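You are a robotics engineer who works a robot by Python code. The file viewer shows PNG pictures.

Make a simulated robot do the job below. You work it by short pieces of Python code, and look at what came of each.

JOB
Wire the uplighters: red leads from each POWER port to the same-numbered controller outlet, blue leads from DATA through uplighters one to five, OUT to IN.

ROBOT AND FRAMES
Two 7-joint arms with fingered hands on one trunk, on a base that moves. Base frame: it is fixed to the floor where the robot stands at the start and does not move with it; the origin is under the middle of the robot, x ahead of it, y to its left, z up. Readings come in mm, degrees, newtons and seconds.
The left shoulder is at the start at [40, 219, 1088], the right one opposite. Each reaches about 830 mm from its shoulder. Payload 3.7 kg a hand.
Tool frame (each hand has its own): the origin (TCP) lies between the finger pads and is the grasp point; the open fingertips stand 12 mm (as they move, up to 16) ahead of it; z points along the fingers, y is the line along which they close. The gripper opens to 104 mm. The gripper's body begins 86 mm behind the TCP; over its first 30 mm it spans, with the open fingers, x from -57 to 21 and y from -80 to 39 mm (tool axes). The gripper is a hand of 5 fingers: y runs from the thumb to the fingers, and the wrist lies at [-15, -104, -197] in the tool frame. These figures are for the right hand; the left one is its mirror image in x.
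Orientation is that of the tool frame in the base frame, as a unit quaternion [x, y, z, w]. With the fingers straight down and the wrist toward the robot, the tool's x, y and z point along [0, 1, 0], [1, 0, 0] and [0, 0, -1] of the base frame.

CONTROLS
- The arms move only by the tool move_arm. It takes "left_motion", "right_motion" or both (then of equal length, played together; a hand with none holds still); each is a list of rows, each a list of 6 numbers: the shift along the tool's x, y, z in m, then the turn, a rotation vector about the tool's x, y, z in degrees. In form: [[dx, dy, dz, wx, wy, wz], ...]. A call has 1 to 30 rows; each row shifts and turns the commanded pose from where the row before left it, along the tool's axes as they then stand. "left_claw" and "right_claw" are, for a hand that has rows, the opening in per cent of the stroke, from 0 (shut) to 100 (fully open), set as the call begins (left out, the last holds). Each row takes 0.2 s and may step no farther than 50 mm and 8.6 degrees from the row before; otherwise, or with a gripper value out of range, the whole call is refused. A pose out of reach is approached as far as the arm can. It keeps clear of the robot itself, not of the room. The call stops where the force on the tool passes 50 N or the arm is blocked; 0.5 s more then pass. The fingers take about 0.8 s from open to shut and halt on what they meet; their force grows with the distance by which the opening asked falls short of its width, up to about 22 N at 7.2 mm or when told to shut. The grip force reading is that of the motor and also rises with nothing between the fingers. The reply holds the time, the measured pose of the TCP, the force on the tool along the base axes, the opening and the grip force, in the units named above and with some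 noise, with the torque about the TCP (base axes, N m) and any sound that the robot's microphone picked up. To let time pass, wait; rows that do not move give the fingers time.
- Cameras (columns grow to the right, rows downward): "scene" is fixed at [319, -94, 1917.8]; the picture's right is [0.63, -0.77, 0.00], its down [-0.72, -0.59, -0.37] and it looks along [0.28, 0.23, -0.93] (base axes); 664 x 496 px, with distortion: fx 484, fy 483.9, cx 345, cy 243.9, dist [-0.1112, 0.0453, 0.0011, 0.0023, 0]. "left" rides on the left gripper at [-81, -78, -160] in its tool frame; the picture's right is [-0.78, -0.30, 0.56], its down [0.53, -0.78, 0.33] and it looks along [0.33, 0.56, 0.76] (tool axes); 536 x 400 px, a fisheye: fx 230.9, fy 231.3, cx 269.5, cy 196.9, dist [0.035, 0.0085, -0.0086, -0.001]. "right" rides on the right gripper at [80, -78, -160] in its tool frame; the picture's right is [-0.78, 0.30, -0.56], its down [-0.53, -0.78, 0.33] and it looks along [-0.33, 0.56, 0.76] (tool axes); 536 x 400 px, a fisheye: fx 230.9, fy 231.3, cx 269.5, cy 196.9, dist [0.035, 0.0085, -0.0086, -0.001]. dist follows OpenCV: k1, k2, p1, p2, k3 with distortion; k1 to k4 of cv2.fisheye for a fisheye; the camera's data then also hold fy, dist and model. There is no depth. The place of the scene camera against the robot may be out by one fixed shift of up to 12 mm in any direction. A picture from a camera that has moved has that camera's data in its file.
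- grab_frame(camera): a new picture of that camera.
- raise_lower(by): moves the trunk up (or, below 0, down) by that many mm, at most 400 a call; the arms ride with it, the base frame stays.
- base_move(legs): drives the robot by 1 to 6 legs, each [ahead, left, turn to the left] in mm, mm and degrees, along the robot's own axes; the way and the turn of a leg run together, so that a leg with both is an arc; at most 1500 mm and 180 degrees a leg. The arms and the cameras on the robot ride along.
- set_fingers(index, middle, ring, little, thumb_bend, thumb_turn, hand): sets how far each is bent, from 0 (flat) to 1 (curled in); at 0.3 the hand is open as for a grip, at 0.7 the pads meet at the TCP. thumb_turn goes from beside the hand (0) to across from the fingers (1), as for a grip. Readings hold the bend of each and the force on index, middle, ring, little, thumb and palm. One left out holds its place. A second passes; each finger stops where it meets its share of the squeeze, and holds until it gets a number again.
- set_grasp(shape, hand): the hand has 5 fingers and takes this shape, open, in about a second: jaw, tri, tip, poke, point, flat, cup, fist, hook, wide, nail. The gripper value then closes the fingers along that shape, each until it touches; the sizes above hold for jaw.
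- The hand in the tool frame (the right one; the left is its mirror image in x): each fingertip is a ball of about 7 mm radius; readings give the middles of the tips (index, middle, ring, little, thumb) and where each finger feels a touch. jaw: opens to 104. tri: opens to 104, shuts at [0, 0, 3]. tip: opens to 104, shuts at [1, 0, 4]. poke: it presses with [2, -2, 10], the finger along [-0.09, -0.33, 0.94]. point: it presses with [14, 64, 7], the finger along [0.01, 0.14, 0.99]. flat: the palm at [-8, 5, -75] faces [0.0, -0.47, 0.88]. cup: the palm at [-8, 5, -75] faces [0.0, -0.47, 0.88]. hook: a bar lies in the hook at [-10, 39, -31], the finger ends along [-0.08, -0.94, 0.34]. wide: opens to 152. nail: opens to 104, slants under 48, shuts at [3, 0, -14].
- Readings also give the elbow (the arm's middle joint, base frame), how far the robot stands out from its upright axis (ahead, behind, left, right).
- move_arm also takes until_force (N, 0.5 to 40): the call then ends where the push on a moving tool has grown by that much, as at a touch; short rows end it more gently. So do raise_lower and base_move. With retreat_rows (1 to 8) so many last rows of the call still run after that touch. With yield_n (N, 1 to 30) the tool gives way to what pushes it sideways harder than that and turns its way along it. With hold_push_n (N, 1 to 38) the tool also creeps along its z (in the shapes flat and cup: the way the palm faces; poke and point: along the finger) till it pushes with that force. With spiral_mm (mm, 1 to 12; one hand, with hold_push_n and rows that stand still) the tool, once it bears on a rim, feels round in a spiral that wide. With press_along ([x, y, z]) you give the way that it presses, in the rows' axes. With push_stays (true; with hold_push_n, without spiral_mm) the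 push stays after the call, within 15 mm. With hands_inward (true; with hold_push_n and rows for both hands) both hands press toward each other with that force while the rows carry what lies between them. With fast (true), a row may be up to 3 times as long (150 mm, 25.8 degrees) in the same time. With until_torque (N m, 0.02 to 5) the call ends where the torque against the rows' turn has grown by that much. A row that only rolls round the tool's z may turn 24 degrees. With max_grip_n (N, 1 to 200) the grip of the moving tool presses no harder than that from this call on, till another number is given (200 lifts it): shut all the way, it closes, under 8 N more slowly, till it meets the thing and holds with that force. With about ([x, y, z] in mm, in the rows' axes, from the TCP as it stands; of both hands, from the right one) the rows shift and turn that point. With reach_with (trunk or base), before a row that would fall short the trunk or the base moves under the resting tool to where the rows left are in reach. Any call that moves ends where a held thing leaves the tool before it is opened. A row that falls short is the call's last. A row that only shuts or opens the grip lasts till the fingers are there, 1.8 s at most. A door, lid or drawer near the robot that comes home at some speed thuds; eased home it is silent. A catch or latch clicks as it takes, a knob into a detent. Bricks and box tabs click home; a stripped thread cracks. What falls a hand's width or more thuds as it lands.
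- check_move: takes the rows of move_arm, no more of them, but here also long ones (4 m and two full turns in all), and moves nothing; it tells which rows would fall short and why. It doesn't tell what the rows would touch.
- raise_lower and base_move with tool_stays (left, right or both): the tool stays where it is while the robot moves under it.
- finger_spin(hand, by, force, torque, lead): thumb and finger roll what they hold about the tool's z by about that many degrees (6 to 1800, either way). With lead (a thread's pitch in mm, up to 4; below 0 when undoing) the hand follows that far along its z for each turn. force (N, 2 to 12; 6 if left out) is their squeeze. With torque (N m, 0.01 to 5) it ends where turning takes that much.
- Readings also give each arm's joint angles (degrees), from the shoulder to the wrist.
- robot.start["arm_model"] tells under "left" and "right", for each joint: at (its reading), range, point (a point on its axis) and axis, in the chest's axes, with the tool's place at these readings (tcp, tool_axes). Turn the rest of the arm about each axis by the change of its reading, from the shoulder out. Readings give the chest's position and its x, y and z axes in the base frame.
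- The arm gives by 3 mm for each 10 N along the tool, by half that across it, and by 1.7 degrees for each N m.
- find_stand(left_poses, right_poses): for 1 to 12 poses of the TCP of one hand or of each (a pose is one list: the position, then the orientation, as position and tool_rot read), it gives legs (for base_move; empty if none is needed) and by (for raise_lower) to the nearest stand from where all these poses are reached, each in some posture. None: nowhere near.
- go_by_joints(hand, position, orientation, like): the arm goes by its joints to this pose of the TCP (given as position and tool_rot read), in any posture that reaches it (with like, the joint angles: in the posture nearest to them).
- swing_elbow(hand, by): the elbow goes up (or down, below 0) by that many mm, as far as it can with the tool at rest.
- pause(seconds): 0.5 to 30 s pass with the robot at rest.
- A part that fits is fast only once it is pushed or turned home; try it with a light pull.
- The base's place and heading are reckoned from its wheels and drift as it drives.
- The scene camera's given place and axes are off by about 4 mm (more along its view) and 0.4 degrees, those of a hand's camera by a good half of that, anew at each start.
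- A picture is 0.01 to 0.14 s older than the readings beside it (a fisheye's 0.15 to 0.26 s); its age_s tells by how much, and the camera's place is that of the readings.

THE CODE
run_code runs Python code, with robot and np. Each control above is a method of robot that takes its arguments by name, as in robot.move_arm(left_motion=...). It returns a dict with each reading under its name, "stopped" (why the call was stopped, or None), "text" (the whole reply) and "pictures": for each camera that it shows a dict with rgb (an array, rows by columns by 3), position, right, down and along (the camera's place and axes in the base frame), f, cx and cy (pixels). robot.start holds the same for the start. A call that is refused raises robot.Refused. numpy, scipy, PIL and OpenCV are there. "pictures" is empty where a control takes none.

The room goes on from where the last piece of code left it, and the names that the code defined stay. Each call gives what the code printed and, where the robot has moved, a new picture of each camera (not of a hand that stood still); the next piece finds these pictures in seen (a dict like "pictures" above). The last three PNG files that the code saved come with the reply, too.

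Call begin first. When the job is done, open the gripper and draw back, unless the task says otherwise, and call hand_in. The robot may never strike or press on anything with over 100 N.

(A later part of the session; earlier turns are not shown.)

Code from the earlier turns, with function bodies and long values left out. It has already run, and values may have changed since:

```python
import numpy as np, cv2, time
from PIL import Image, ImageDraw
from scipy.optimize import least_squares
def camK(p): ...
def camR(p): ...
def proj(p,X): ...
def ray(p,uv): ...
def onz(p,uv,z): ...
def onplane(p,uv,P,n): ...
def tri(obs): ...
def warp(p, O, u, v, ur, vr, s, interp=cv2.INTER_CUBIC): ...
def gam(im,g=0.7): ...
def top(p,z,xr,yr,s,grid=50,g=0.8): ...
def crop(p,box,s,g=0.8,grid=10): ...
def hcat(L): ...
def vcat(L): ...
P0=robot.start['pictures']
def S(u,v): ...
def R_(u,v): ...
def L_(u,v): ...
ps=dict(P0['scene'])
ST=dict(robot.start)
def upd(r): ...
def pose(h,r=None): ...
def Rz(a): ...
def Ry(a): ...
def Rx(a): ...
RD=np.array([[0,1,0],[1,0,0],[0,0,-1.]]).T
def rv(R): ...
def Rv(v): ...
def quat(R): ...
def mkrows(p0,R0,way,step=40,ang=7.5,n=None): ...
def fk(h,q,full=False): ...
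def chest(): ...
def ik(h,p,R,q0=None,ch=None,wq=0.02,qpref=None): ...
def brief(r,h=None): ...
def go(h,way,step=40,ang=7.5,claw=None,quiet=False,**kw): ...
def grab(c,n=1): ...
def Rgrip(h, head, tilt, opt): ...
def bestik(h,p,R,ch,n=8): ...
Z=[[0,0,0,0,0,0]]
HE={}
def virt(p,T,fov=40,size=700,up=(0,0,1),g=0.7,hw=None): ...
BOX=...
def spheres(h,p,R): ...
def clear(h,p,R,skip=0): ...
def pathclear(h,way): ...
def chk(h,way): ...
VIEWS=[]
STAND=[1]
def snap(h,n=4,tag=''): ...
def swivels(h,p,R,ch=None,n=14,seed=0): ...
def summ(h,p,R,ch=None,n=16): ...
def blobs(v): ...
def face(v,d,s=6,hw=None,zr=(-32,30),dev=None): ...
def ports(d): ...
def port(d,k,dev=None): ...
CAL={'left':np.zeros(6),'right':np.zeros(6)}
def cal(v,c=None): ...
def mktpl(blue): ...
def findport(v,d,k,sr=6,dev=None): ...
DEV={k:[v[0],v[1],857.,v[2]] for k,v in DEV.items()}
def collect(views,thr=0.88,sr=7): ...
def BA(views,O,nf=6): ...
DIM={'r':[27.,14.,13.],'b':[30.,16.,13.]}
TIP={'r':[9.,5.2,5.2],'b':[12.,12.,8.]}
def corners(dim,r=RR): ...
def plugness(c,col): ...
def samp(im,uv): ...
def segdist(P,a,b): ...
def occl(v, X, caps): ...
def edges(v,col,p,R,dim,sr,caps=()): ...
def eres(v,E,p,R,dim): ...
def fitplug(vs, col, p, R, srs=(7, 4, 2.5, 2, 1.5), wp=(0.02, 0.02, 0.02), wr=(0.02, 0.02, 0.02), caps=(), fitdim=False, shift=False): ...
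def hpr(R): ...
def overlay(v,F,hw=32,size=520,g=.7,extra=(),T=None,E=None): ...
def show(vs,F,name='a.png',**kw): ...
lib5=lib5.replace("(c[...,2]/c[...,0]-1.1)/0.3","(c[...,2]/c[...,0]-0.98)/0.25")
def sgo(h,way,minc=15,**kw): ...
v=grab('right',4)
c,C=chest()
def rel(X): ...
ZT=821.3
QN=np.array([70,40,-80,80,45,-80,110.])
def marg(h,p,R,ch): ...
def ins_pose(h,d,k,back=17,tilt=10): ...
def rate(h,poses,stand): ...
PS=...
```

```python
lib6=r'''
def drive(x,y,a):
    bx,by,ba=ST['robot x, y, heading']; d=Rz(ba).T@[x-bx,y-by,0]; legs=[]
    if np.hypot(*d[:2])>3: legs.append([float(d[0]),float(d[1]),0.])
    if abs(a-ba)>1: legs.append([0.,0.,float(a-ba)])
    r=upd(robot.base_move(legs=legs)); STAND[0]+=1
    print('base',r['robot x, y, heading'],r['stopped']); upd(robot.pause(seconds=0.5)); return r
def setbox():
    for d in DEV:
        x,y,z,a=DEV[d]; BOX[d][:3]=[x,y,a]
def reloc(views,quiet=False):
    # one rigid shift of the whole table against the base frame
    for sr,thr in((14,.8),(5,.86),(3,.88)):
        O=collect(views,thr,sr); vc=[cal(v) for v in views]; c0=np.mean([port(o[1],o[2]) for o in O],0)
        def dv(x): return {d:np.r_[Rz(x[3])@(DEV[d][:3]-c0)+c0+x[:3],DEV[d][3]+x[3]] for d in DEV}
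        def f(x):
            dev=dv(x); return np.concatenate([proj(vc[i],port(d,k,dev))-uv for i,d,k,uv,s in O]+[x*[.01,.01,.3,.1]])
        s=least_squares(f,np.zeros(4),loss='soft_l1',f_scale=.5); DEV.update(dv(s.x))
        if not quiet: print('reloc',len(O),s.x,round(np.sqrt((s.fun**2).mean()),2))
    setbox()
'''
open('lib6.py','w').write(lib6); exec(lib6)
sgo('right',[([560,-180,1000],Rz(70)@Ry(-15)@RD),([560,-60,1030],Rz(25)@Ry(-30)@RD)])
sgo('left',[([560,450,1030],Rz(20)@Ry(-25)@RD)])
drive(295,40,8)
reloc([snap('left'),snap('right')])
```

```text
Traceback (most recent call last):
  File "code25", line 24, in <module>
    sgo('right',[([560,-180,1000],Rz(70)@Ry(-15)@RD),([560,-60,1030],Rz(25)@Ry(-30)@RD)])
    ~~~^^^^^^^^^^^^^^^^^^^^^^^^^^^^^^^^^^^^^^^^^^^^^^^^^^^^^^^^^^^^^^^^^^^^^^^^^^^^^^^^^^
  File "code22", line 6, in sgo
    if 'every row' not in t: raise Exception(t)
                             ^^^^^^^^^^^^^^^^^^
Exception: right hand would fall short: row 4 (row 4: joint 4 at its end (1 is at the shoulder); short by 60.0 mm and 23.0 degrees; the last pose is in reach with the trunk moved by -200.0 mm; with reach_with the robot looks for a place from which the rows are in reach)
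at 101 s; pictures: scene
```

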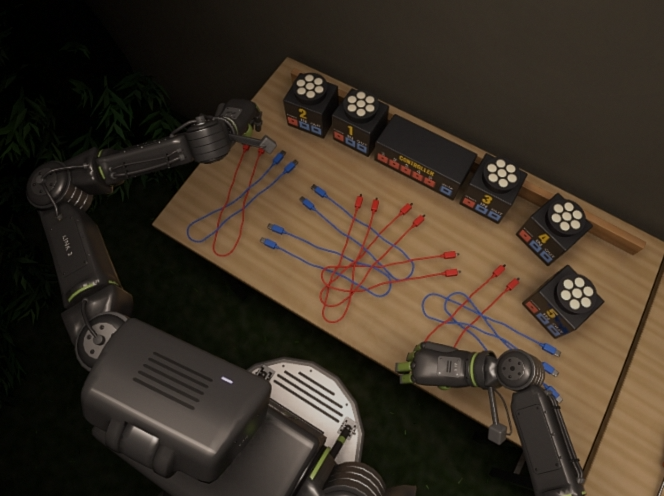

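```python
sgo('right',[([600,-180,1000],Rz(70)@Ry(-15)@RD),([670,-70,1030],Rz(25)@Ry(-25)@RD)])
sgo('left',[([620,470,1030],Rz(20)@Ry(-20)@RD)])
drive(295,40,8)
reloc([snap('left'),snap('right')])
```

```text
right p [670.9, -71.0, 1031.9] F [0.2, 0.6, 0.5] w 16.4 ff [0.0, 0.0, 0.1, 0.0, 0.1, 0.0] q [116, 69, -114, 135, 38, -50, 72]
  err 2.3 mm 0.4 deg
left p [618.4, 469.3, 1031.2] F [0.5, 0.2, 0.5] w 17.2 ff [0.0, 0.0, 0.0, 0.0, 0.1, 0.0] q [90, 79, -83, 125, 44, -68, 66]
  err 2.1 mm 0.4 deg
base [297.9, 35.6, 8.2] None
reloc 19 [ 1.79  1.07 -0.49 -0.1 ] 0.31
reloc 19 [ 0.04  0.   -0.06  0.  ] 0.31
reloc 19 [ 0.01  0.   -0.01  0.  ] 0.31
at 108 s; pictures: scene, right, left
```

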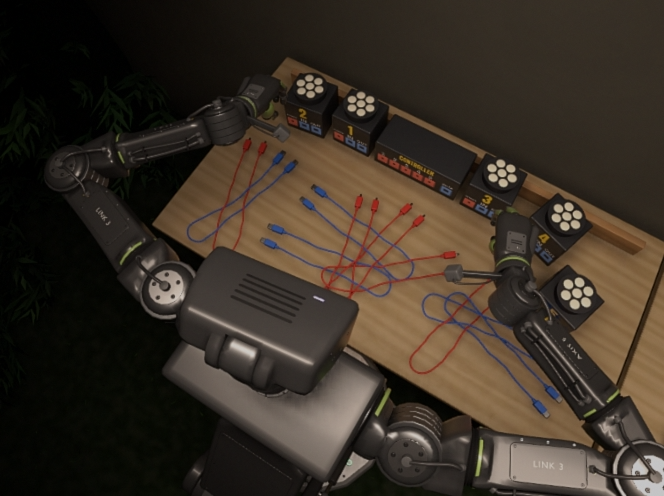

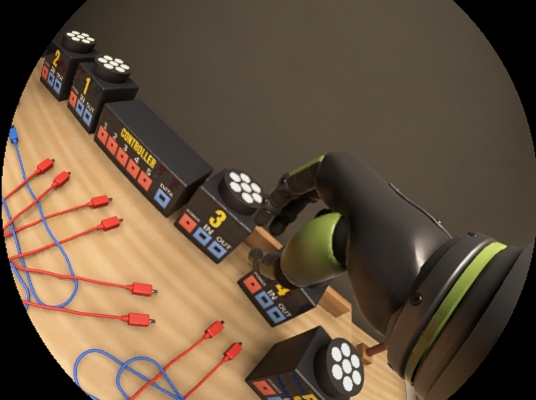

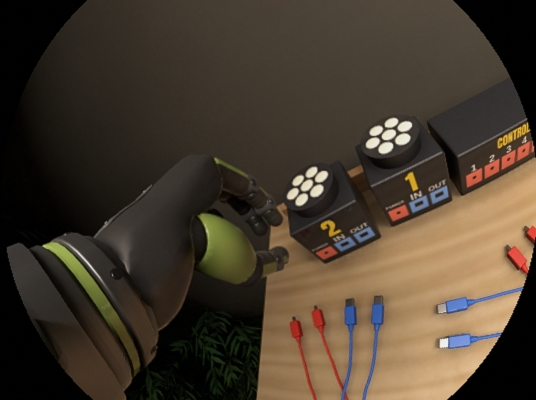

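```python
R=Rgrip('left',15,8,'B')
sgo('left',[([720,500,920],Rgrip('left',0,15,'B')),([770,490,840],R)],minc=3)
r=go('left',[([770,490,822],R)],step=1.5,until_force=2)
print(r['text'][:100]); print([l for l in r['text'].split('\n') if 'touch' in l or 'stop' in l])
r=upd(robot.pause(seconds=0.5)); p,Rr=pose('left'); print(r['left_mean force'],np.array(r['left_fingertips'])@Rr.T+p)
go('left',[([770,490,850],R)])
sgo('left',[([690,500,870],Rgrip('left',23,8,'B'))]); upd(robot.pause(seconds=0.5))
v=cal(snap('left'))
FL=dict(wp=(.02,.02,5),wr=(5,5,.02))
F1=fitplug([v],'r',[734,524,ZT+6],Rz(21),**FL); print(F1['p'],hpr(F1['R']),F1['n'],F1['rms']); show([v],F1)
```

```text
left p [771.0, 488.1, 841.3] F [-0.1, 0.2, 0.5] w 17.2 ff [0.1, 0.0, 0.0, 0.1, 0.0, 0.0] q [73, 46, -85, 84, 48, -103, 136]
  err 2.5 mm 0.3 deg
left p [770.2, 490.2, 833.8] F [-1.0, -1.9, 2.3] w 16.7 ff [0.1, 2.0, 0.0, 0.1, 0.0, 0.1] q [72, 46, -85, 84, 47, -102, 136]
STOPPED: stopped in row 8 (left hand): the force on the tool changed by as much as was asked; the commanded pose now lies on the row's line, as far along as the tool got
  err 11.8 mm 0.2 deg
time: 114.0
left_position: [770.2, 490.2, 833.8]
left_tool_rot: [-0.132, 0.989, 0.009, 0.068]
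left_c
['left_touch: [-, [12.5, 13.4, 11.8], -, -, -]', "stopped in row 8 (left hand): the force on the tool changed by as much as was asked; the commanded pose now lies on the row's line, as far along as the tool got"]
[-0.96, -0.8, 2.06] [[775.08 507.43 830.5 ]
 [759.45 502.25 828.94]
 [741.47 473.64 885.37]
 [729.98 469.79 890.36]
 [776.   473.27 830.5 ]]
left p [771.2, 489.8, 848.9] F [-1.3, 0.7, 0.0] w 17.1 ff [0.0, 0.1, 0.1, 0.0, 0.0, 0.0] q [73, 47, -84, 86, 47, -104, 136]
  err 1.6 mm 0.6 deg
left p [689.9, 499.2, 868.6] F [0.1, 0.6, -0.2] w 17.7 ff [0.0, 0.0, 0.0, 0.0, 0.1, 0.1] q [71, 59, -81, 103, 52, -112, 147]
  err 1.6 mm 0.5 deg
[734.01 523.95 827.3 ] [21.35 -0.    0.  ] [(42, 58)] 0.19
at 117 s; pictures: scene, left, a.png
```

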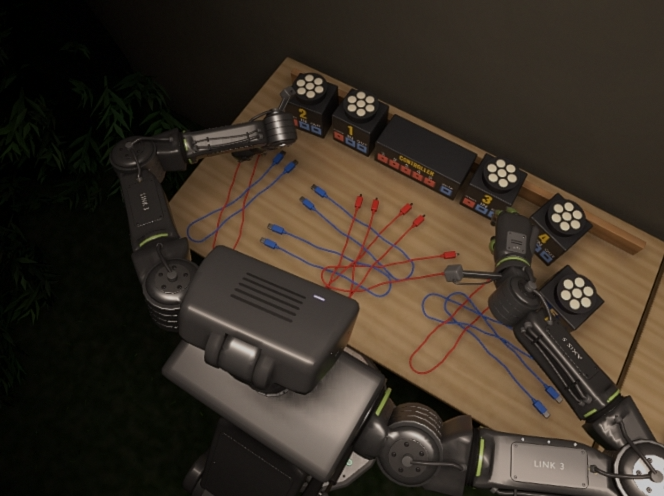

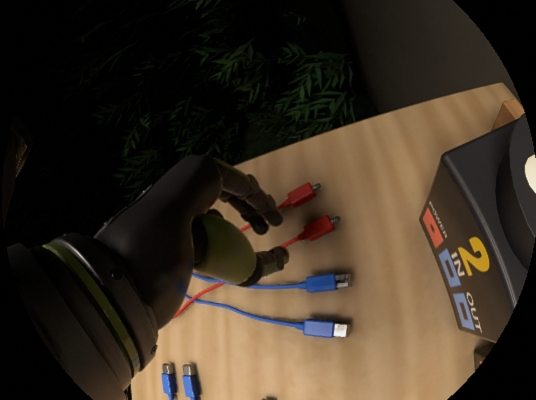

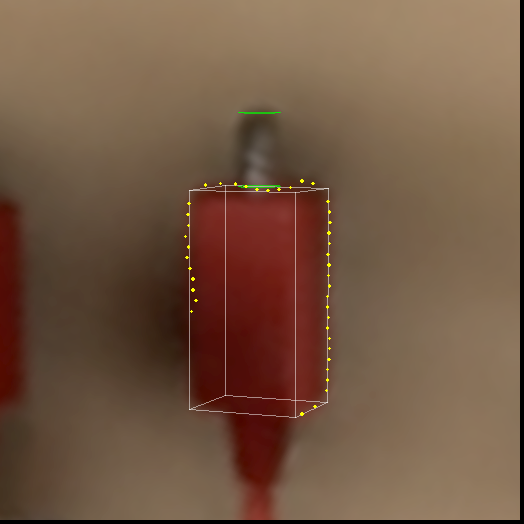

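```python
ZT=820.7
lib7=r'''
def fine(h,p,R,tol=0.35,n=3,**kw):
    p=np.asarray(p,float)
    for i in range(n):
        p0,R0=pose(h); e=np.linalg.norm(p-p0); ea=np.linalg.norm(rv(R0.T@R))
        if e<tol and ea<0.4: break
        r=upd(robot.move_arm(**{h+'_motion':mkrows(p0,R0,[(p,R)],15,5)+Z},**kw))
        if r['stopped']: brief(r,h); return r
    p0,R0=pose(h); print('fine',p0-p,rv(R0@R.T))
def claw(h,c,n=2,**kw):
    return upd(robot.move_arm(**{h+'_motion':Z*n,h+'_claw':c},**kw))
def still(h): return upd(robot.pause(seconds=0.5))
def fcaps(h,r=None):
    r=r or ST; p,R=pose(h,r); T=np.array(r[h+'_fingertips']); out=[]
    for i,d,rr in((0,[0,13,-16],8.3),(1,[0,13,-16],8.3),(4,[0,-9,-20],9)):
        out.append((R@T[i]+p,R@(T[i]+d)+p,rr))
    out.append((R@(T[4]+[0,-9,-20])+p,R@[0,-42,-62]+p,12))
    return out
FL=dict(wp=(.02,.02,5),wr=(5,5,.02))
GB=16.0; TILT=5
def grasp_pose(h,F,gb=None,tilt=None):
    a=hpr(F['R'])[0]; R=Rgrip(h,a,TILT if tilt is None else tilt,'B')
    p=F['p']-Rz(a)[:,0]*(gb or GB); p[2]=ZT+8
    return p-R@[0,-0.5,4],R
def locate(h,col,xy,a,srs=(9,6,4,2.5,2,1.5),caps=True):
    v=cal(snap(h,3)); F=fitplug([v],col,[xy[0],xy[1],ZT+6.1],Rz(a),srs=srs,caps=fcaps(h) if caps else (),**FL); F['v']=v
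    print('plug',F['p'],hpr(F['R'])[0].round(1),F['n'],F['rms']); return F
def lines(r,*keys): print([l for l in r['text'].split('\n') if any(k in l for k in keys)])
'''
open('lib7.py','w').write(lib7); exec(lib7)
h='left'
F=locate(h,'r',(716,567),25)
p,R=grasp_pose(h,F)
claw(h,25); sgo(h,[(p+[0,0,22],R)],minc=3); fine(h,p+[0,0,22],R); still(h)
F=locate(h,'r',F['p'],hpr(F['R'])[0]); show([F['v']],F)
print(ST['left_fingertips'])
```

```text
plug [715.65 563.62 826.8 ] 22.1 [(31, 54)] 0.08
left p [699.8, 558.3, 856.3] F [0.3, 0.8, 1.1] w 25.9 ff [0.1, 0.1, 0.1, 0.0, 0.0, 0.0] q [71, 60, -81, 91, 51, -106, 134]
  err 1.7 mm 0.5 deg
fine [-0.51 -0.44  0.82] [-0.18 -0.41 -0.27]
plug [711.69 560.66 826.8 ] 21.3 [(31, 59)] 0.22
[[-7.6, 19.6, 4.2], [8.1, 20.8, 4.2], [24.9, -8.4, -55.5], [36.2, -9.1, -62.1], [-0.1, -21.4, 2.8]]
at 121 s; pictures: scene, left, a.png
```

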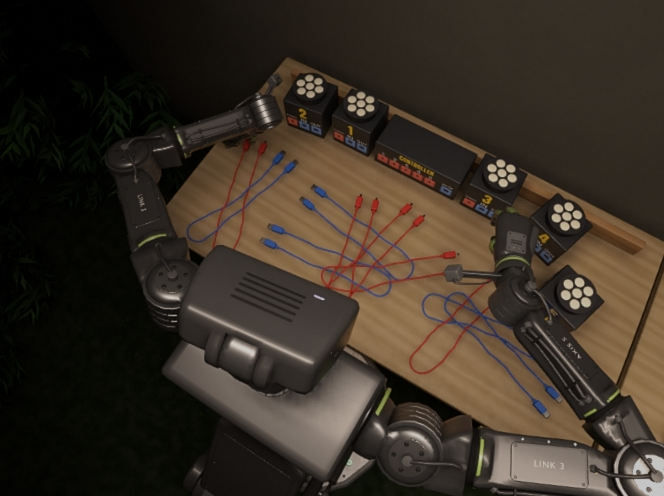

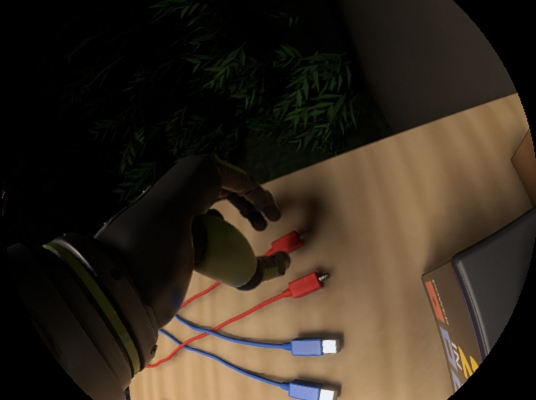

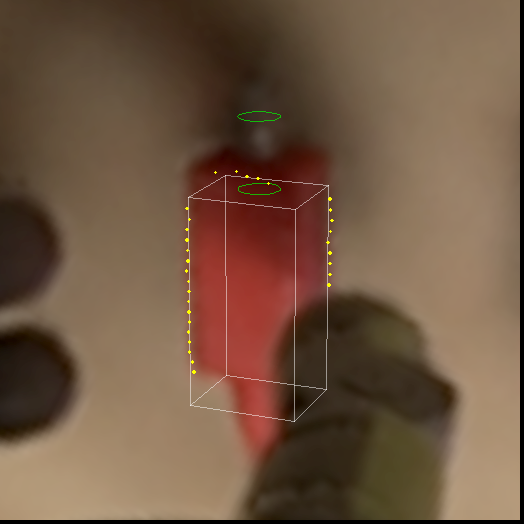

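```python
lib5=lib5.replace("return np.clip((c[...,0]/c[...,1]-1.45)/0.3,0,1)*np.clip((c[...,0]-35)/25,0,1)",
 "return np.clip(((c[...,0]-c[...,1])/(np.maximum(c[...,0]-c[...,2],0)+1)-0.6)/0.16,0,1)*np.clip(((c[...,0]-c[...,1])/(np.abs(c[...,0])+2)-0.28)/0.14,0,1)")
lib5=lib5.replace("np.clip((c[...,2]-25)/25,0,1)","np.clip((c[...,2]-c[...,0]-2)/8,0,1)")
lib5=lib5.replace("np.linalg.norm(Cc[:,6:-10]-Cc[:,10:-6],axis=2))","np.linalg.norm(Cc[:,6:-10]-Cc[:,10:-6],axis=2)/(np.linalg.norm(Cc[:,8:-8],axis=2)+20))")
lib5=lib5.replace("DIM={'r':[27.,14.,13.],'b':[30.,16.,13.]}","DIM={'r':[27.6,14.5,12.2],'b':[27.6,14.4,12.3]}").replace("'b':[12.,12.,8.]","'b':[11.,12.,8.]")
open('lib5.py','w').write(lib5); exec(lib5)
v=F['v']
F=fitplug([v],'r',[715.6,563.6,ZT+6.1],Rz(22),caps=fcaps(h),**FL); F['v']=v; print(F['p'],hpr(F['R']),F['n'],F['rms']); show([v],F)
```

```text
[715.51 562.28 826.8 ] [21.73 -0.   -0.  ] [(43, 60)] 0.19
at 121 s; pictures: a.png
```

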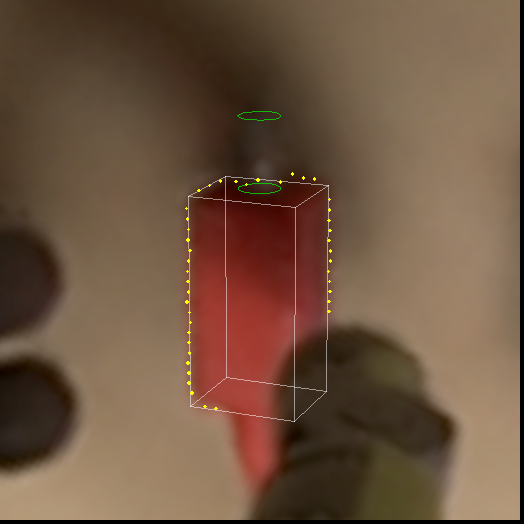

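```python
p,R=grasp_pose(h,F); print(p)
go(h,[(p+[0,0,5],R)],step=10,quiet=True); fine(h,p+[0,0,5],R)
r=go(h,[(p+[0,0,-4],R)],step=1,until_force=1.2)
r=claw(h,0,5); brief(r,h); lines(r,'left_touch','left_fingertips','left_grip_force','left_bend','mean')
v=cal(snap(h,3)); F2=fitplug([v],'r',F['p'],F['R'],caps=fcaps(h),srs=(4,2.5,2,1.5),wp=(.02,.02,3),wr=(.1,.1,.02)); print(F2['p'],hpr(F2['R']),F2['n'],F2['rms']); show([v],F2)
```

```text
[700.14 556.69 832.68]
fine [-0.14  0.51 -0.28] [ 0.05  0.22 -0.03]
left p [699.8, 556.5, 832.5] F [1.2, -1.1, 1.6] w 26.3 ff [0.0, 0.9, 0.0, 0.0, 0.0, 0.1] q [68, 59, -82, 90, 49, -103, 136]
STOPPED: stopped in row 7 (left hand): the force on the tool changed by as much as was asked; the commanded pose now lies on the row's line, as far along as the tool got
  err 3.8 mm 0.2 deg
left p [699.7, 556.5, 832.0] F [-0.3, -0.8, 1.0] w 11.5 ff [10.4, 10.4, 0.1, 0.1, 20.2, 0.1] q [68, 59, -82, 90, 49, -103, 136]
['left_mean force: [0.23, 0.04, 1.12]', 'left_grip_force: 22.0', 'left_bend: [0.66, 0.66, 1.0, 1.0, 0.67, 1.0]', 'left_fingertips: [[-9.3, 14.9, 3.3], [9.4, 13.3, 3.4], [24.7, -5.7, -64.0], [35.9, -7.4, -70.2], [-1.0, -11.3, 1.8]]', 'left_touch: [[-8.7, 8.6, 3.3], [10.0, 9.2, 3.2], -, -, [-0.3, -6.3, 3.2]]', 'right_mean force: [0.16, 0.03, 0.02]']
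[715.58 563.84 826.75] [21.14 -0.27 -2.95] [(28, 66)] 0.23
at 128 s; pictures: scene, left, a.png
```

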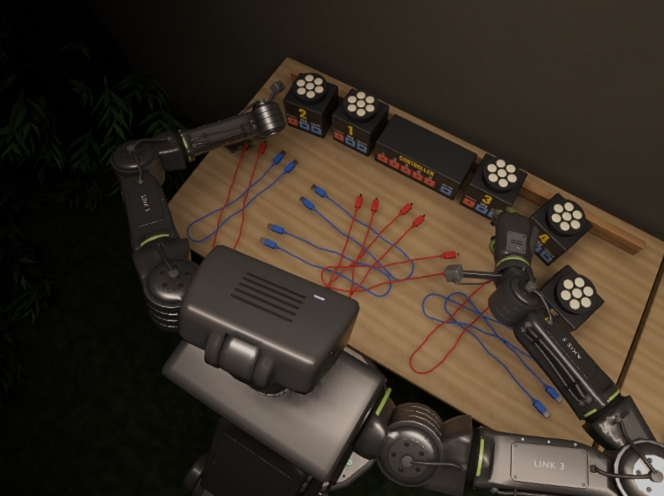

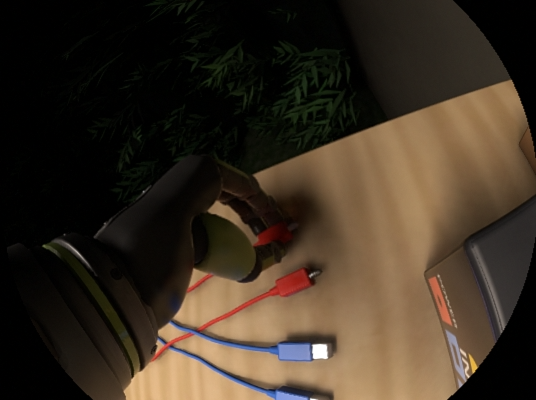

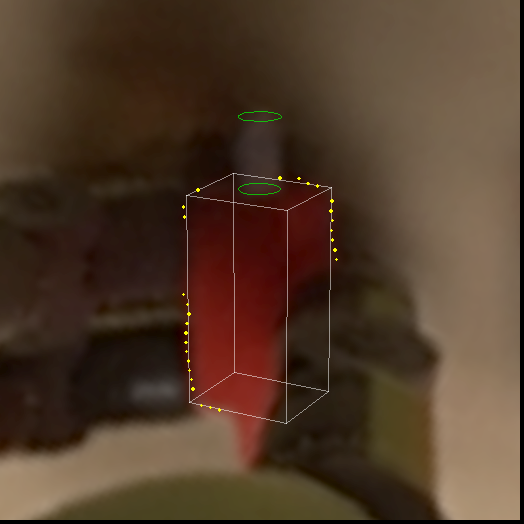

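```python
lib8=r'''
from scipy.optimize import minimize
OTH={'left':'right','right':'left'}
def hecal(h):
    t,Rc=HE[h]; c=CAL[h]; return t+Rc@c[:3],Rc@Rv(c[3:6])
def camat(h,p,R):
    t,Rc=hecal(h); v=dict(P0[h]); v['position']=p+R@t; v['right'],v['down'],v['along']=(R@Rc).T; return v
def armspheres(h,p,R,pts):
    X,r=spheres(h,p,R); e,w,s=pts[3],pts[5],pts[1]
    A=[e+(w-e)*t for t in np.linspace(0,1,6)]+[s+(e-s)*t for t in np.linspace(.2,.8,4)]
    return np.vstack([X,A]),np.r_[r,[62,50,45,45,45,48],[60]*4]
def curarm(h):
    c,C=chest(); return armspheres(h,*pose(h),fk(h,ST[h+'_joint angles'],True)[2]@C.T+c)
def armat(h,p,R):
    q,e,m,pts=ik(h,p,R); return armspheres(h,p,R,pts)
def envclear(X,r):
    d=(X[:,2]-ZT-r).min()
    for k,(x,y,a,w,dp,ht) in BOX.items():
        Q=(X-[x,y,ZT])@Rz(a)-[dp/2,0,ht/2]
        d=min(d,(np.linalg.norm(np.maximum(np.abs(Q)-[dp/2,w/2,ht/2],0),axis=1)-r).min())
    return d
def sclear(A,B): return (np.linalg.norm(A[0][:,None]-B[0][None],axis=2)-A[1][:,None]-B[1][None]).min()
def viewpose(h,T,head,others,az=55,el=18,dist=190,tries=4,verbose=True,zmin=28):
    sg=1 if h=='right' else -1; T=np.asarray(T,float); c,C=chest(); sh=C@[38.5,-219*sg,0]+c
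    OX=(np.vstack([o[0] for o in others]),np.concatenate([o[1] for o in others]))
    def mk(x): return x[:3]*10,Rz(x[3]*sg)@Ry(-x[4])@Rx(x[5]*sg)@RD
    def cost(x,info=False):
        p,R=mk(x); v=camat(h,p,R); d=T-v['position']; D=np.linalg.norm(d); d/=D; uv=proj(v,T)
        a=(np.degrees(np.arctan2(d[1],d[0]))-head)*sg; e=-np.degrees(np.arcsin(d[2]))
        X,r=spheres(h,p,R); w=X[17]; fa=np.array([w+(sh-w)*t+[0,-60*sg*t,0] for t in(.15,.3)]); XX=(np.vstack([X,fa]),np.r_[r,48,48])
        s=X[:18]-v['position']; al=s@d; oc=(np.linalg.norm(s-np.maximum(al,0)[:,None]*d,axis=1)-r[:18]-al*0.12).min()
        ec=envclear(X,r); sc=sclear(XX,OX); ws=np.linalg.norm(w-sh)
        P=lambda z:max(z,0)**2
        J=P(D-dist)**.5*.25+P(dist-D)*.01+(a-az)**2*.03+(e-el)**2*.03+P(zmin-ec)+P(35-sc)+P(5-oc)+P(np.hypot(uv[0]-269.5,uv[1]-197)-205)*.3+P(45-uv[1])*.3+P(uv[1]-350)*.3+P(ws-555)+P(300-ws)+(x[3]-45)**2*.002+(x[4]-30)**2*.004+x[5]**2*.004
        return dict(J=round(J),D=round(D),az=round(a),el=round(e),uv=uv.round(),ec=round(ec),sc=round(sc),ws=round(ws),x=x[3:].round()) if info else J
    out=[]
    for yaw in np.linspace(25,70,tries):
        x=np.r_[0,0,0,head*sg+yaw,35,0.]; p,R=mk(x); cp=T-Rz(head+sg*az)@Ry(el)[:,0]*(dist+60); x[:3]=(cp-R@hecal(h)[0])/10
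        s=minimize(cost,x,method='BFGS',options=dict(maxiter=60,eps=1e-3)); out.append((s.fun,s.x))
    x=min(out,key=lambda o:o[0])[1]; p,R=mk(x)
    if verbose: print('view',p,cost(x,True))
    return p,R
def inhand(h,F):
    p,R=pose(h); return R.T@(F['p']-p),R.T@F['R']
def plugnow(h,G): p,R=pose(h); return p+R@G[0],R@G[1]
def toolfor(G,pp,Rp): R=Rp@G[1].T; return pp-R@G[0],R
'''
open('lib8.py','w').write(lib8); exec(lib8)
G=inhand(h,dict(p=F2['p'],R=Rz(hpr(F2['R'])[0]))); print(G)
p,R=pose(h); go(h,[(p+[0,0,35],R)],step=8)
a=DEV['2'][3]; P=port('2','P'); n=Rz(a)[:,0]
pre=toolfor(G,P-n*60,Rz(a)); sgo(h,[pre],minc=5,step=20); still(h); brief(ST,h); lines(ST,'left_touch','left_fingertips')
t=time.time()
vp=viewpose('right',P-n*10,a,[curarm('left'),armat('left',*toolfor(G,P,Rz(a)))]); print(time.time()-t)
print(chk('right',[([760,150,950],vp[1]),vp]))
```

```text
(array([-16.97,   0.94,   6.7 ]), array([[-1.  , -0.01, -0.08],
       [-0.01,  1.  ,  0.  ],
       [ 0.08,  0.  , -1.  ]]))
left p [699.6, 555.3, 867.5] F [0.3, 0.8, -0.2] w 11.4 ff [10.4, 9.3, 0.0, 0.0, 20.0, 0.1] q [71, 60, -80, 92, 51, -107, 134]
  err 1.3 mm 0.0 deg
left p [747.4, 478.2, 861.8] F [0.5, -0.5, 0.1] w 11.5 ff [9.5, 10.3, 0.1, 0.0, 19.7, 0.0] q [72, 49, -81, 90, 50, -110, 136]
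  err 1.5 mm 0.5 deg
left p [747.5, 478.2, 861.6] F [-0.5, -0.5, -0.2] w 11.5 ff [9.5, 10.3, 0.1, 0.0, 19.8, 0.0] q [72, 49, -81, 90, 50, -110, 136]
['left_fingertips: [[-9.1, 12.6, 3.0], [8.3, 13.1, 3.0], [24.3, -4.1, -65.3], [36.8, -6.7, -71.2], [-1.0, -11.3, 1.8]]', 'left_touch: [[-8.8, 9.1, 3.0], [8.3, 9.0, 2.7], -, -, [0.4, -6.4, 2.7]]']
view [795.59 381.66 871.04] {'J': 32, 'D': 289, 'az': 41, 'el': 18, 'uv': array([221., 191.]), 'ec': 28, 'sc': 35, 'ws': 543, 'x': array([57., 42.,  8.])}
2.2024238109588623
every row is in reach
right fingertips at the last pose, as now bent (base frame): [[794.0, 398.0, 878.0], [810.0, 389.0, 876.0], [801.0, 330.0, 904.0], [810.0, 321.0, 907.0], [789.0, 373.0, 857.0]]
at 132 s; pictures: scene, left
```

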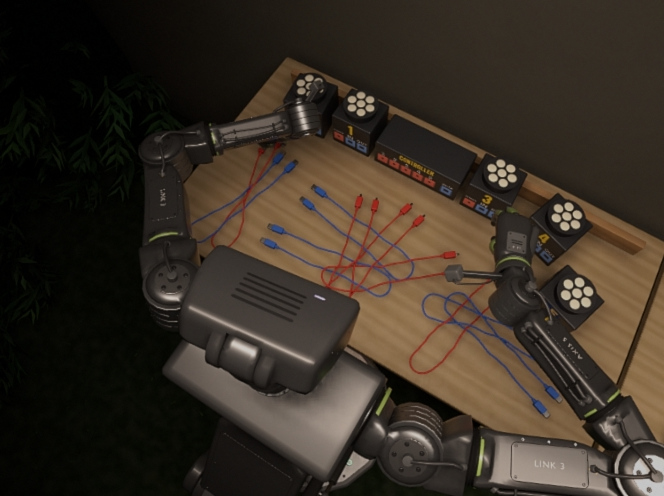

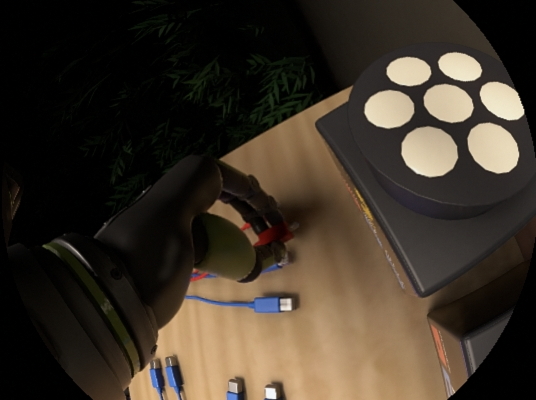

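```python
sgo('right',[([760,150,950],vp[1]),([780,330,885],vp[1]),vp],step=30); still(h)
vr=cal(snap('right',5)); vl=cal(snap('left',5))
pp,Rp=plugnow(h,G)
F=fitplug([vl,vr],'r',pp,Rp,caps=fcaps(h),srs=(4,2.5,2,1.5),wp=(.05,.05,.05),wr=(.1,.1,.05)); print(F['p']-pp,hpr(F['R']),hpr(Rp),F['n'],F['rms']); 
for k in 'PIO': print(findport(vr,'2',k))
hcat([overlay(vl,F,E=F['Es'][0]),overlay(vr,F,E=F['Es'][1]),virt(vr,pp+[20,0,30],hw=90,size=520,g=.6)]).save('a.png')
```

```text
right p [795.5, 380.9, 870.9] F [0.1, -0.2, 0.1] w 16.4 ff [0.0, 0.0, 0.0, 0.1, 0.0, 0.0] q [63, -4, -90, 64, -21, -14, 95]
  err 0.8 mm 0.2 deg
[-1.4   0.57  2.01] [13.27  2.72  2.27] [14.51  0.14 -0.32] [(38, 66), (20, 53)] 0.33
(array([225.65, 189.72]), np.float32(0.96028316), (np.float64(-1.7089780531823635), np.float64(0.3886920362710953)), np.float64(295.30901289453806), np.float64(0.7407851542254837))
(array([242.21, 205.67]), np.float32(0.9592904), (np.float64(-1.3142839521169662), np.float64(0.5387374684214592)), np.float64(276.1864227803186), np.float64(0.7920756221795161))
(array([260.5 , 223.81]), np.float32(0.58051527), (np.float64(-1.4966307394206524), np.float64(1.3655197024345398)), np.float64(260.1201014140033), np.float64(0.8409981830396096))
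at 136 s; pictures: scene, right, a.png
```

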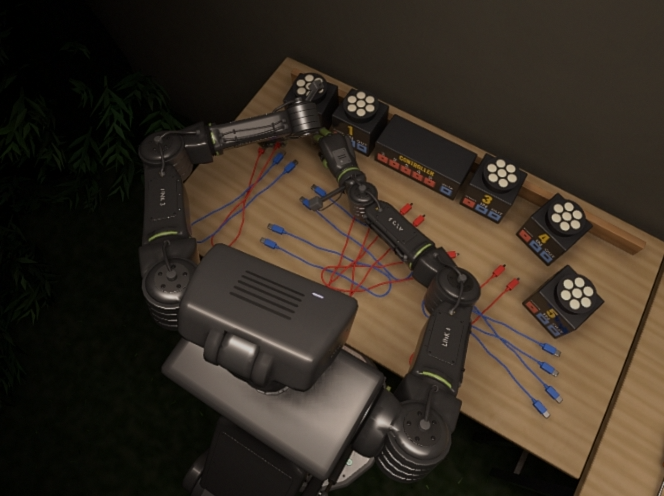

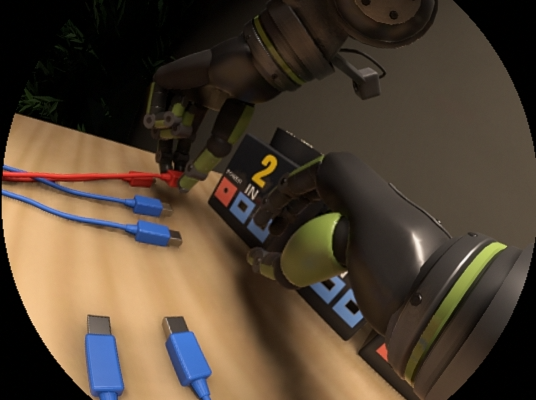

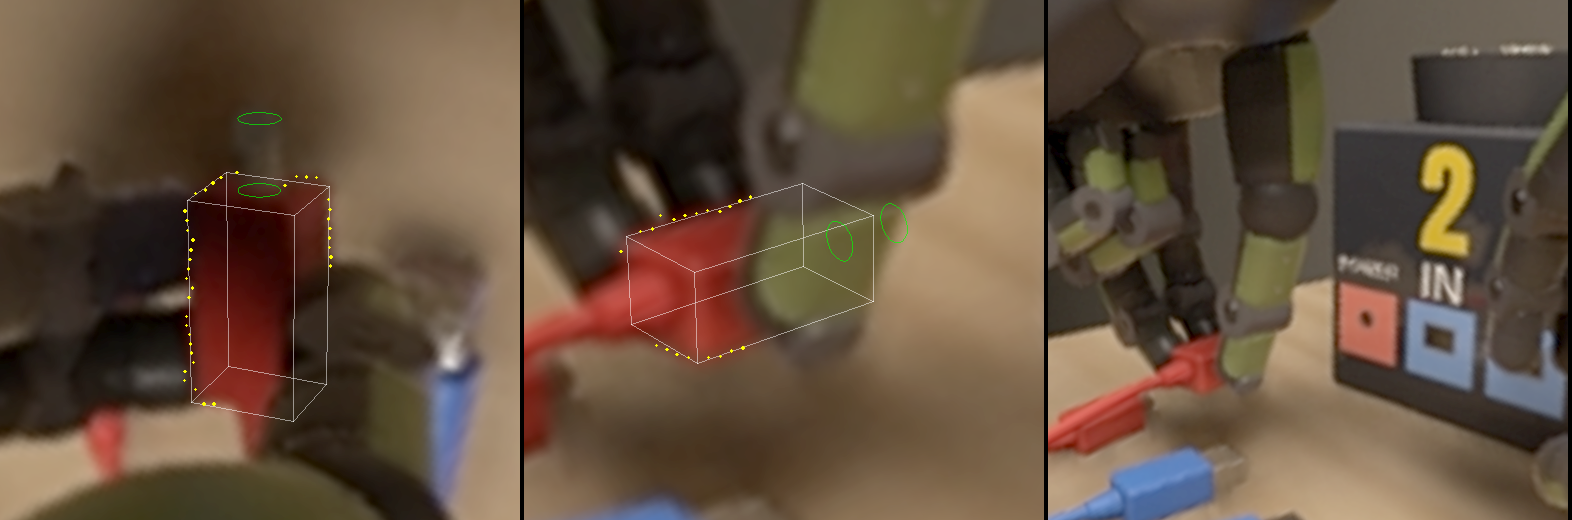

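```python
for v in VIEWS[-8:]:
    if v['hand']=='left':
        for k in 'PIO':
            f=findport(cal(v),'2',k)
            if f: print(v['tcp'][0],k,round(f[1],2),np.round(f[2],1),round(f[3]),round(f[4],2))
Rp2=Rz(hpr(F['R'])[0]+0.5)@Ry(-1.0)
G=inhand(h,dict(p=pp+[-.5,.3,1.5],R=Rp2)); print(G)
Pt=P+Rz(a)[:,1]*0.5
pre=toolfor(G,Pt-n*14,Rz(a)); print(clear(h,*pre),clear(h,*toolfor(G,Pt,Rz(a))))
go(h,[pre],step=10); fine(h,*pre); still(h)
vr=cal(snap('right',5)); vl=cal(snap('left',5)); pp,Rp=plugnow(h,G); Fp=dict(p=pp,R=Rp,col='r')
hcat([overlay(vl,Fp),overlay(vr,Fp),virt(vr,pp+[0,0,50],hw=90,size=520,g=.6)]).save('a.png')
```

```text
[ 746.3  453.3 1029.7] P 0.92 [0.5 0.5] 382 0.54
[ 746.3  453.3 1029.7] I 0.94 [0.5 0.6] 373 0.56
[ 746.3  453.3 1029.7] O 0.94 [0.5 0.4] 367 0.56
[688.  501.2 870. ] P 0.93 [-0.3  0.4] 197 0.29
[688.  501.2 870. ] I 0.94 [-0.4  0.4] 194 0.29
[688.  501.2 870. ] O 0.94 [-0.6  0. ] 196 0.29
[688.  501.2 870. ] P 0.93 [-0.3  0.4] 197 0.29
[688.  501.2 870. ] I 0.94 [-0.4  0.4] 194 0.29
[688.  501.2 870. ] O 0.94 [-0.6  0. ] 196 0.29
[699.9 557.5 855.4] P 0.86 [0.5 0.1] 170 0.15
[699.9 557.5 855.4] I 0.82 [ 0.1 -0. ] 177 0.14
[699.7 556.5 832. ] P 0.88 [ 0.7 -2.7] 147 0.16
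(array([-16.7 ,   1.35,   5.17]), array([[-1.  , -0.02, -0.07],
       [-0.02,  1.  , -0.  ],
       [ 0.07, -0.  , -1.  ]]))
(np.float64(13.2), '2', 0) (np.float64(-0.8), '2', 0)
left p [792.6, 489.8, 859.2] F [0.4, 0.0, -0.4] w 11.7 ff [9.3, 10.3, 0.1, 0.0, 19.5, 0.0] q [74, 41, -80, 76, 48, -107, 129]
  err 0.6 mm 0.2 deg
fine [-0.75 -0.67  0.32] [-0.03 -0.08 -0.01]
at 141 s; pictures: scene, left, a.png
```

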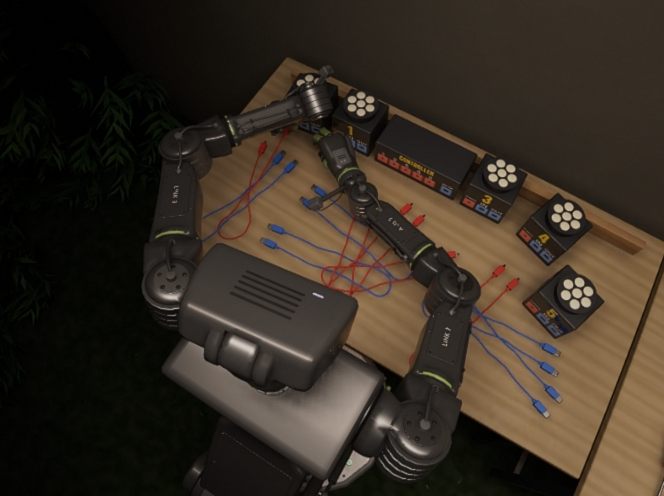

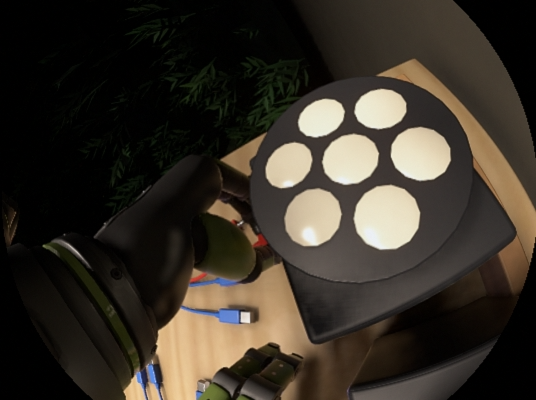

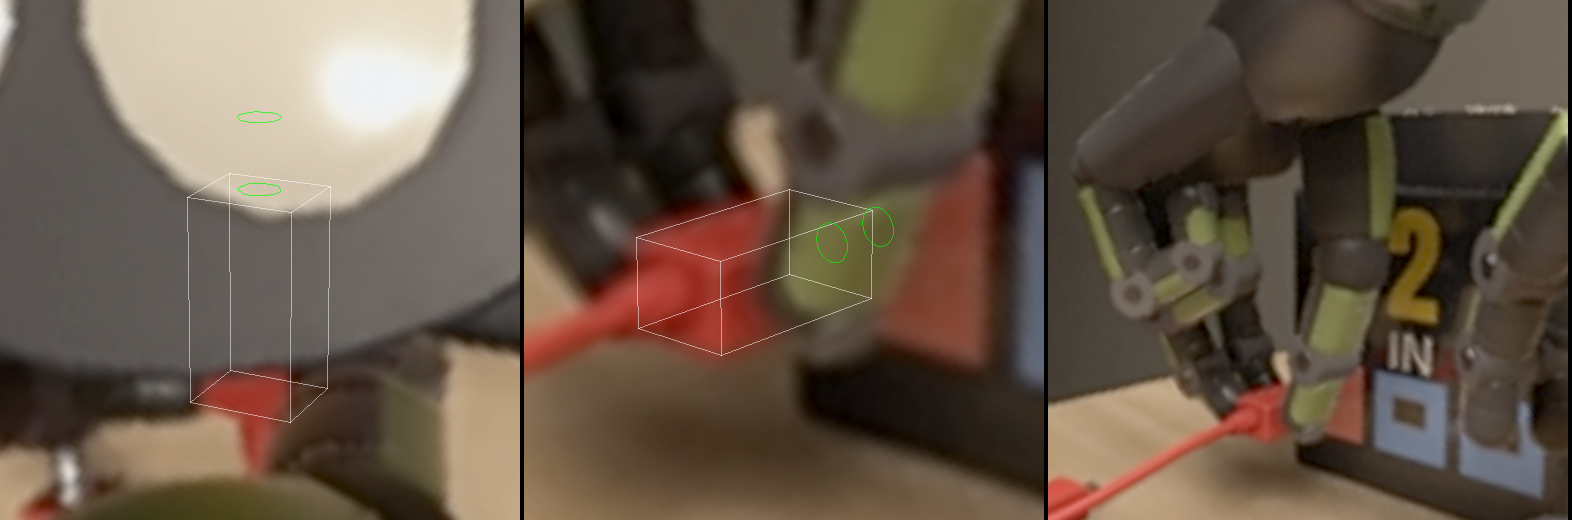

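```python
def relp(h,G,P,a):
    pp,Rp=plugnow(h,G); return Rz(a).T@(pp-P)
def rep(r,h,G,P,a):
    f=np.array(r.get(h+'_mean force',r[h+'_contact_force']))
    print('rel',relp(h,G,P,a),'F',Rz(a).T@f,'T',Rz(a).T@np.array(r[h+'_torque']),'ff',r[h+'_finger forces'],'|',r['stopped'])
    known=('left_','right_','time','trunk','robot x','stands','chest','left joints','right joints','stopped')
    for l in r['text'].split('\n'):
        if not l.startswith(known): print('   >>',l)
def push(h,n,d,step=1,**kw):
    p,R=pose(h); return upd(robot.move_arm(**{h+'_motion':mkrows(p,R,[(p+n*d,R)],step)},**kw))
rep(still(h),h,G,P,a)
r=push(h,n,14,until_force=3); rep(r,h,G,P,a); rep(still(h),h,G,P,a); lines(ST,'left_touch')
```

```text
rel [-14.89   0.04   0.54] F [-0.78  0.11  0.12] T [-0.01 -0.01  0.02] ff [10.3, 10.4, 0.0, 0.0, 20.5, 0.1] | None
rel [-7.03  0.03  1.14] F [-1.9  -0.53  0.1 ] T [-0.01 -0.01 -0.02] ff [9.1, 9.9, 0.0, 0.1, 19.7, 0.1] | stopped in row 12 (left hand): the force on the tool changed by as much as was asked; the commanded pose now lies on the row's line, as far along as the tool got
rel [-6.96 -0.08  0.95] F [-2.22 -0.64  0.22] T [ 0.03  0.   -0.02] ff [9.5, 9.8, 0.1, 0.1, 19.6, 0.0] | None
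['left_touch: [[-8.2, 7.7, 2.7], [7.8, 7.9, 3.0], -, -, [0.6, -7.5, 2.4]]']
at 144 s; pictures: scene, left
```

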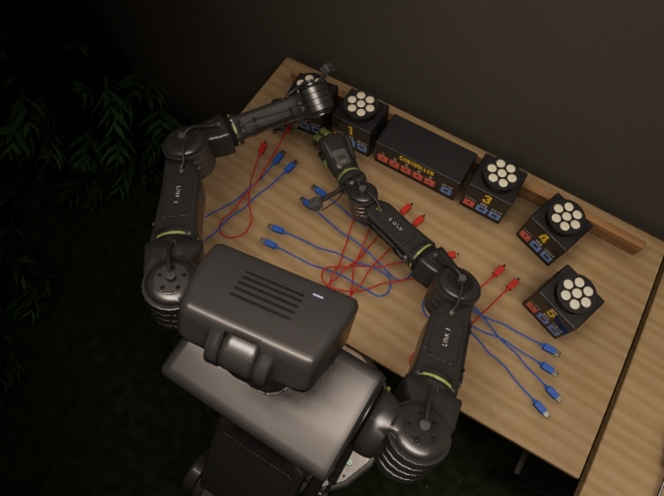

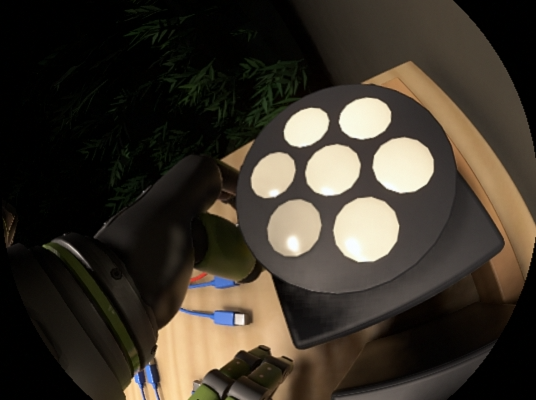

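```python
f0=findport(vr,'2','I'); print(f0[1:3])
r=push(h,n,7,step=.5,until_force=4); rep(r,h,G,P,a); rep(still(h),h,G,P,a); lines(ST,'left_touch')
vr2=cal(snap('right',5)); print(findport(vr2,'2','I')[1:3])
pp,Rp=plugnow(h,G); Fp=dict(p=pp,R=Rp,col='r')
hcat([overlay(vr2,Fp),virt(vr2,pp+[0,0,50],hw=90,size=520,g=.6)]).save('a.png')
```

```text
(np.float32(0.9497961), (np.float64(-0.7490221118787304), np.float64(0.7258048616349697)))
rel [-4.87  1.53  0.05] F [-3.35 -0.15  0.5 ] T [ 0.    0.   -0.02] ff [9.4, 9.5, 0.0, 0.0, 19.6, 0.1] | stopped in row 10 (left hand): the force on the tool changed by as much as was asked; the commanded pose now lies on the row's line, as far along as the tool got
rel [-4.93  1.35  0.22] F [-3.42 -0.49  0.04] T [-0.01 -0.03  0.02] ff [9.8, 9.3, 0.0, 0.0, 19.4, 0.0] | None
['left_touch: [[-9.1, 8.6, 2.5], [7.5, 8.4, 2.9], -, -, [0.2, -7.3, 2.9]]']
(np.float32(0.9412167), (np.float64(-0.7062426842749119), np.float64(0.7841839604079723)))
at 148 s; pictures: scene, a.png
```

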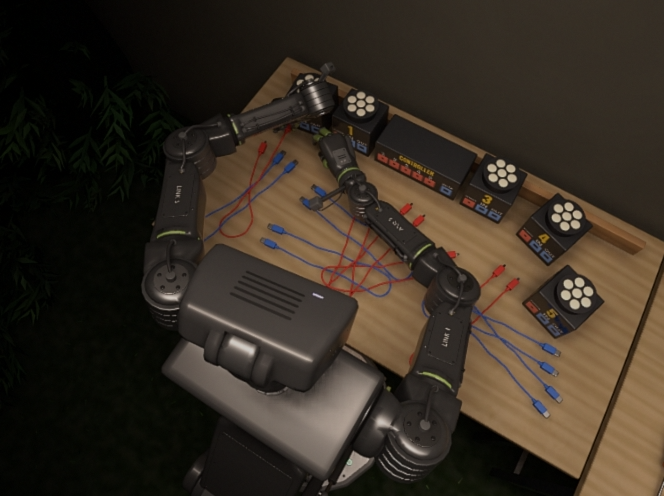

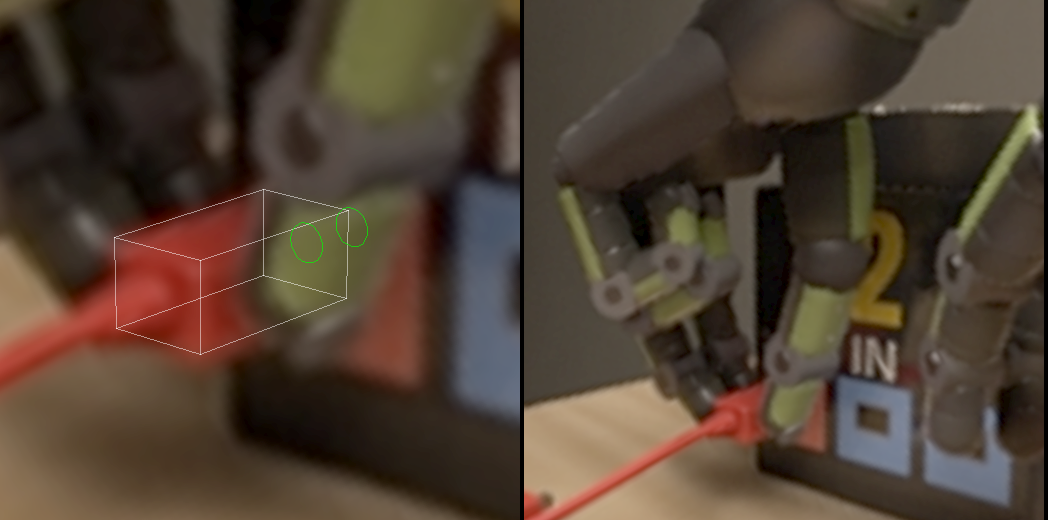

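```python
def spiral(h,n,f=10,s=4,rows=5):
    p,R=pose(h); return upd(robot.move_arm(**{h+'_motion':Z*rows},hold_push_n=f,spiral_mm=s,press_along=(R.T@n).tolist()))
r=spiral(h,n,10,4); rep(r,h,G,P,a); rep(still(h),h,G,P,a); lines(ST,'left_touch','left_fingertips')
vr2=cal(snap('right',5)); print(findport(vr2,'2','I')[1:3])
pp,Rp=plugnow(h,G); Fp=dict(p=pp,R=Rp,col='r')
hcat([overlay(vr2,Fp),virt(vr2,pp+[0,0,50],hw=90,size=520,g=.6)]).save('a.png')
```

```text
rel [-1.76  1.94 -0.02] F [-5.52 -0.57  0.55] T [-0.04 -0.03 -0.04] ff [9.5, 8.9, 0.0, 0.1, 21.3, 0.0] | None
   >> the left tool went since the first touch: [2.9, 2.1, -0.3]
rel [-1.84  1.92  0.11] F [ 2.08 -3.06 -0.89] T [ 0.02 -0.05 -0.09] ff [9.4, 8.9, 0.0, 0.1, 21.2, 0.0] | None
['left_fingertips: [[-9.0, 11.3, 2.4], [8.0, 11.7, 2.3], [24.3, -4.1, -65.3], [36.8, -6.7, -71.2], [-1.1, -10.9, 3.5]]', 'left_touch: [[-8.8, 6.4, 2.6], [8.5, 7.7, 2.9], -, -, [-1.1, -6.8, 2.8]]']
(np.float32(0.94145864), (np.float64(-0.8733199387788773), np.float64(0.6946441642940044)))
at 165 s; pictures: scene, a.png
```

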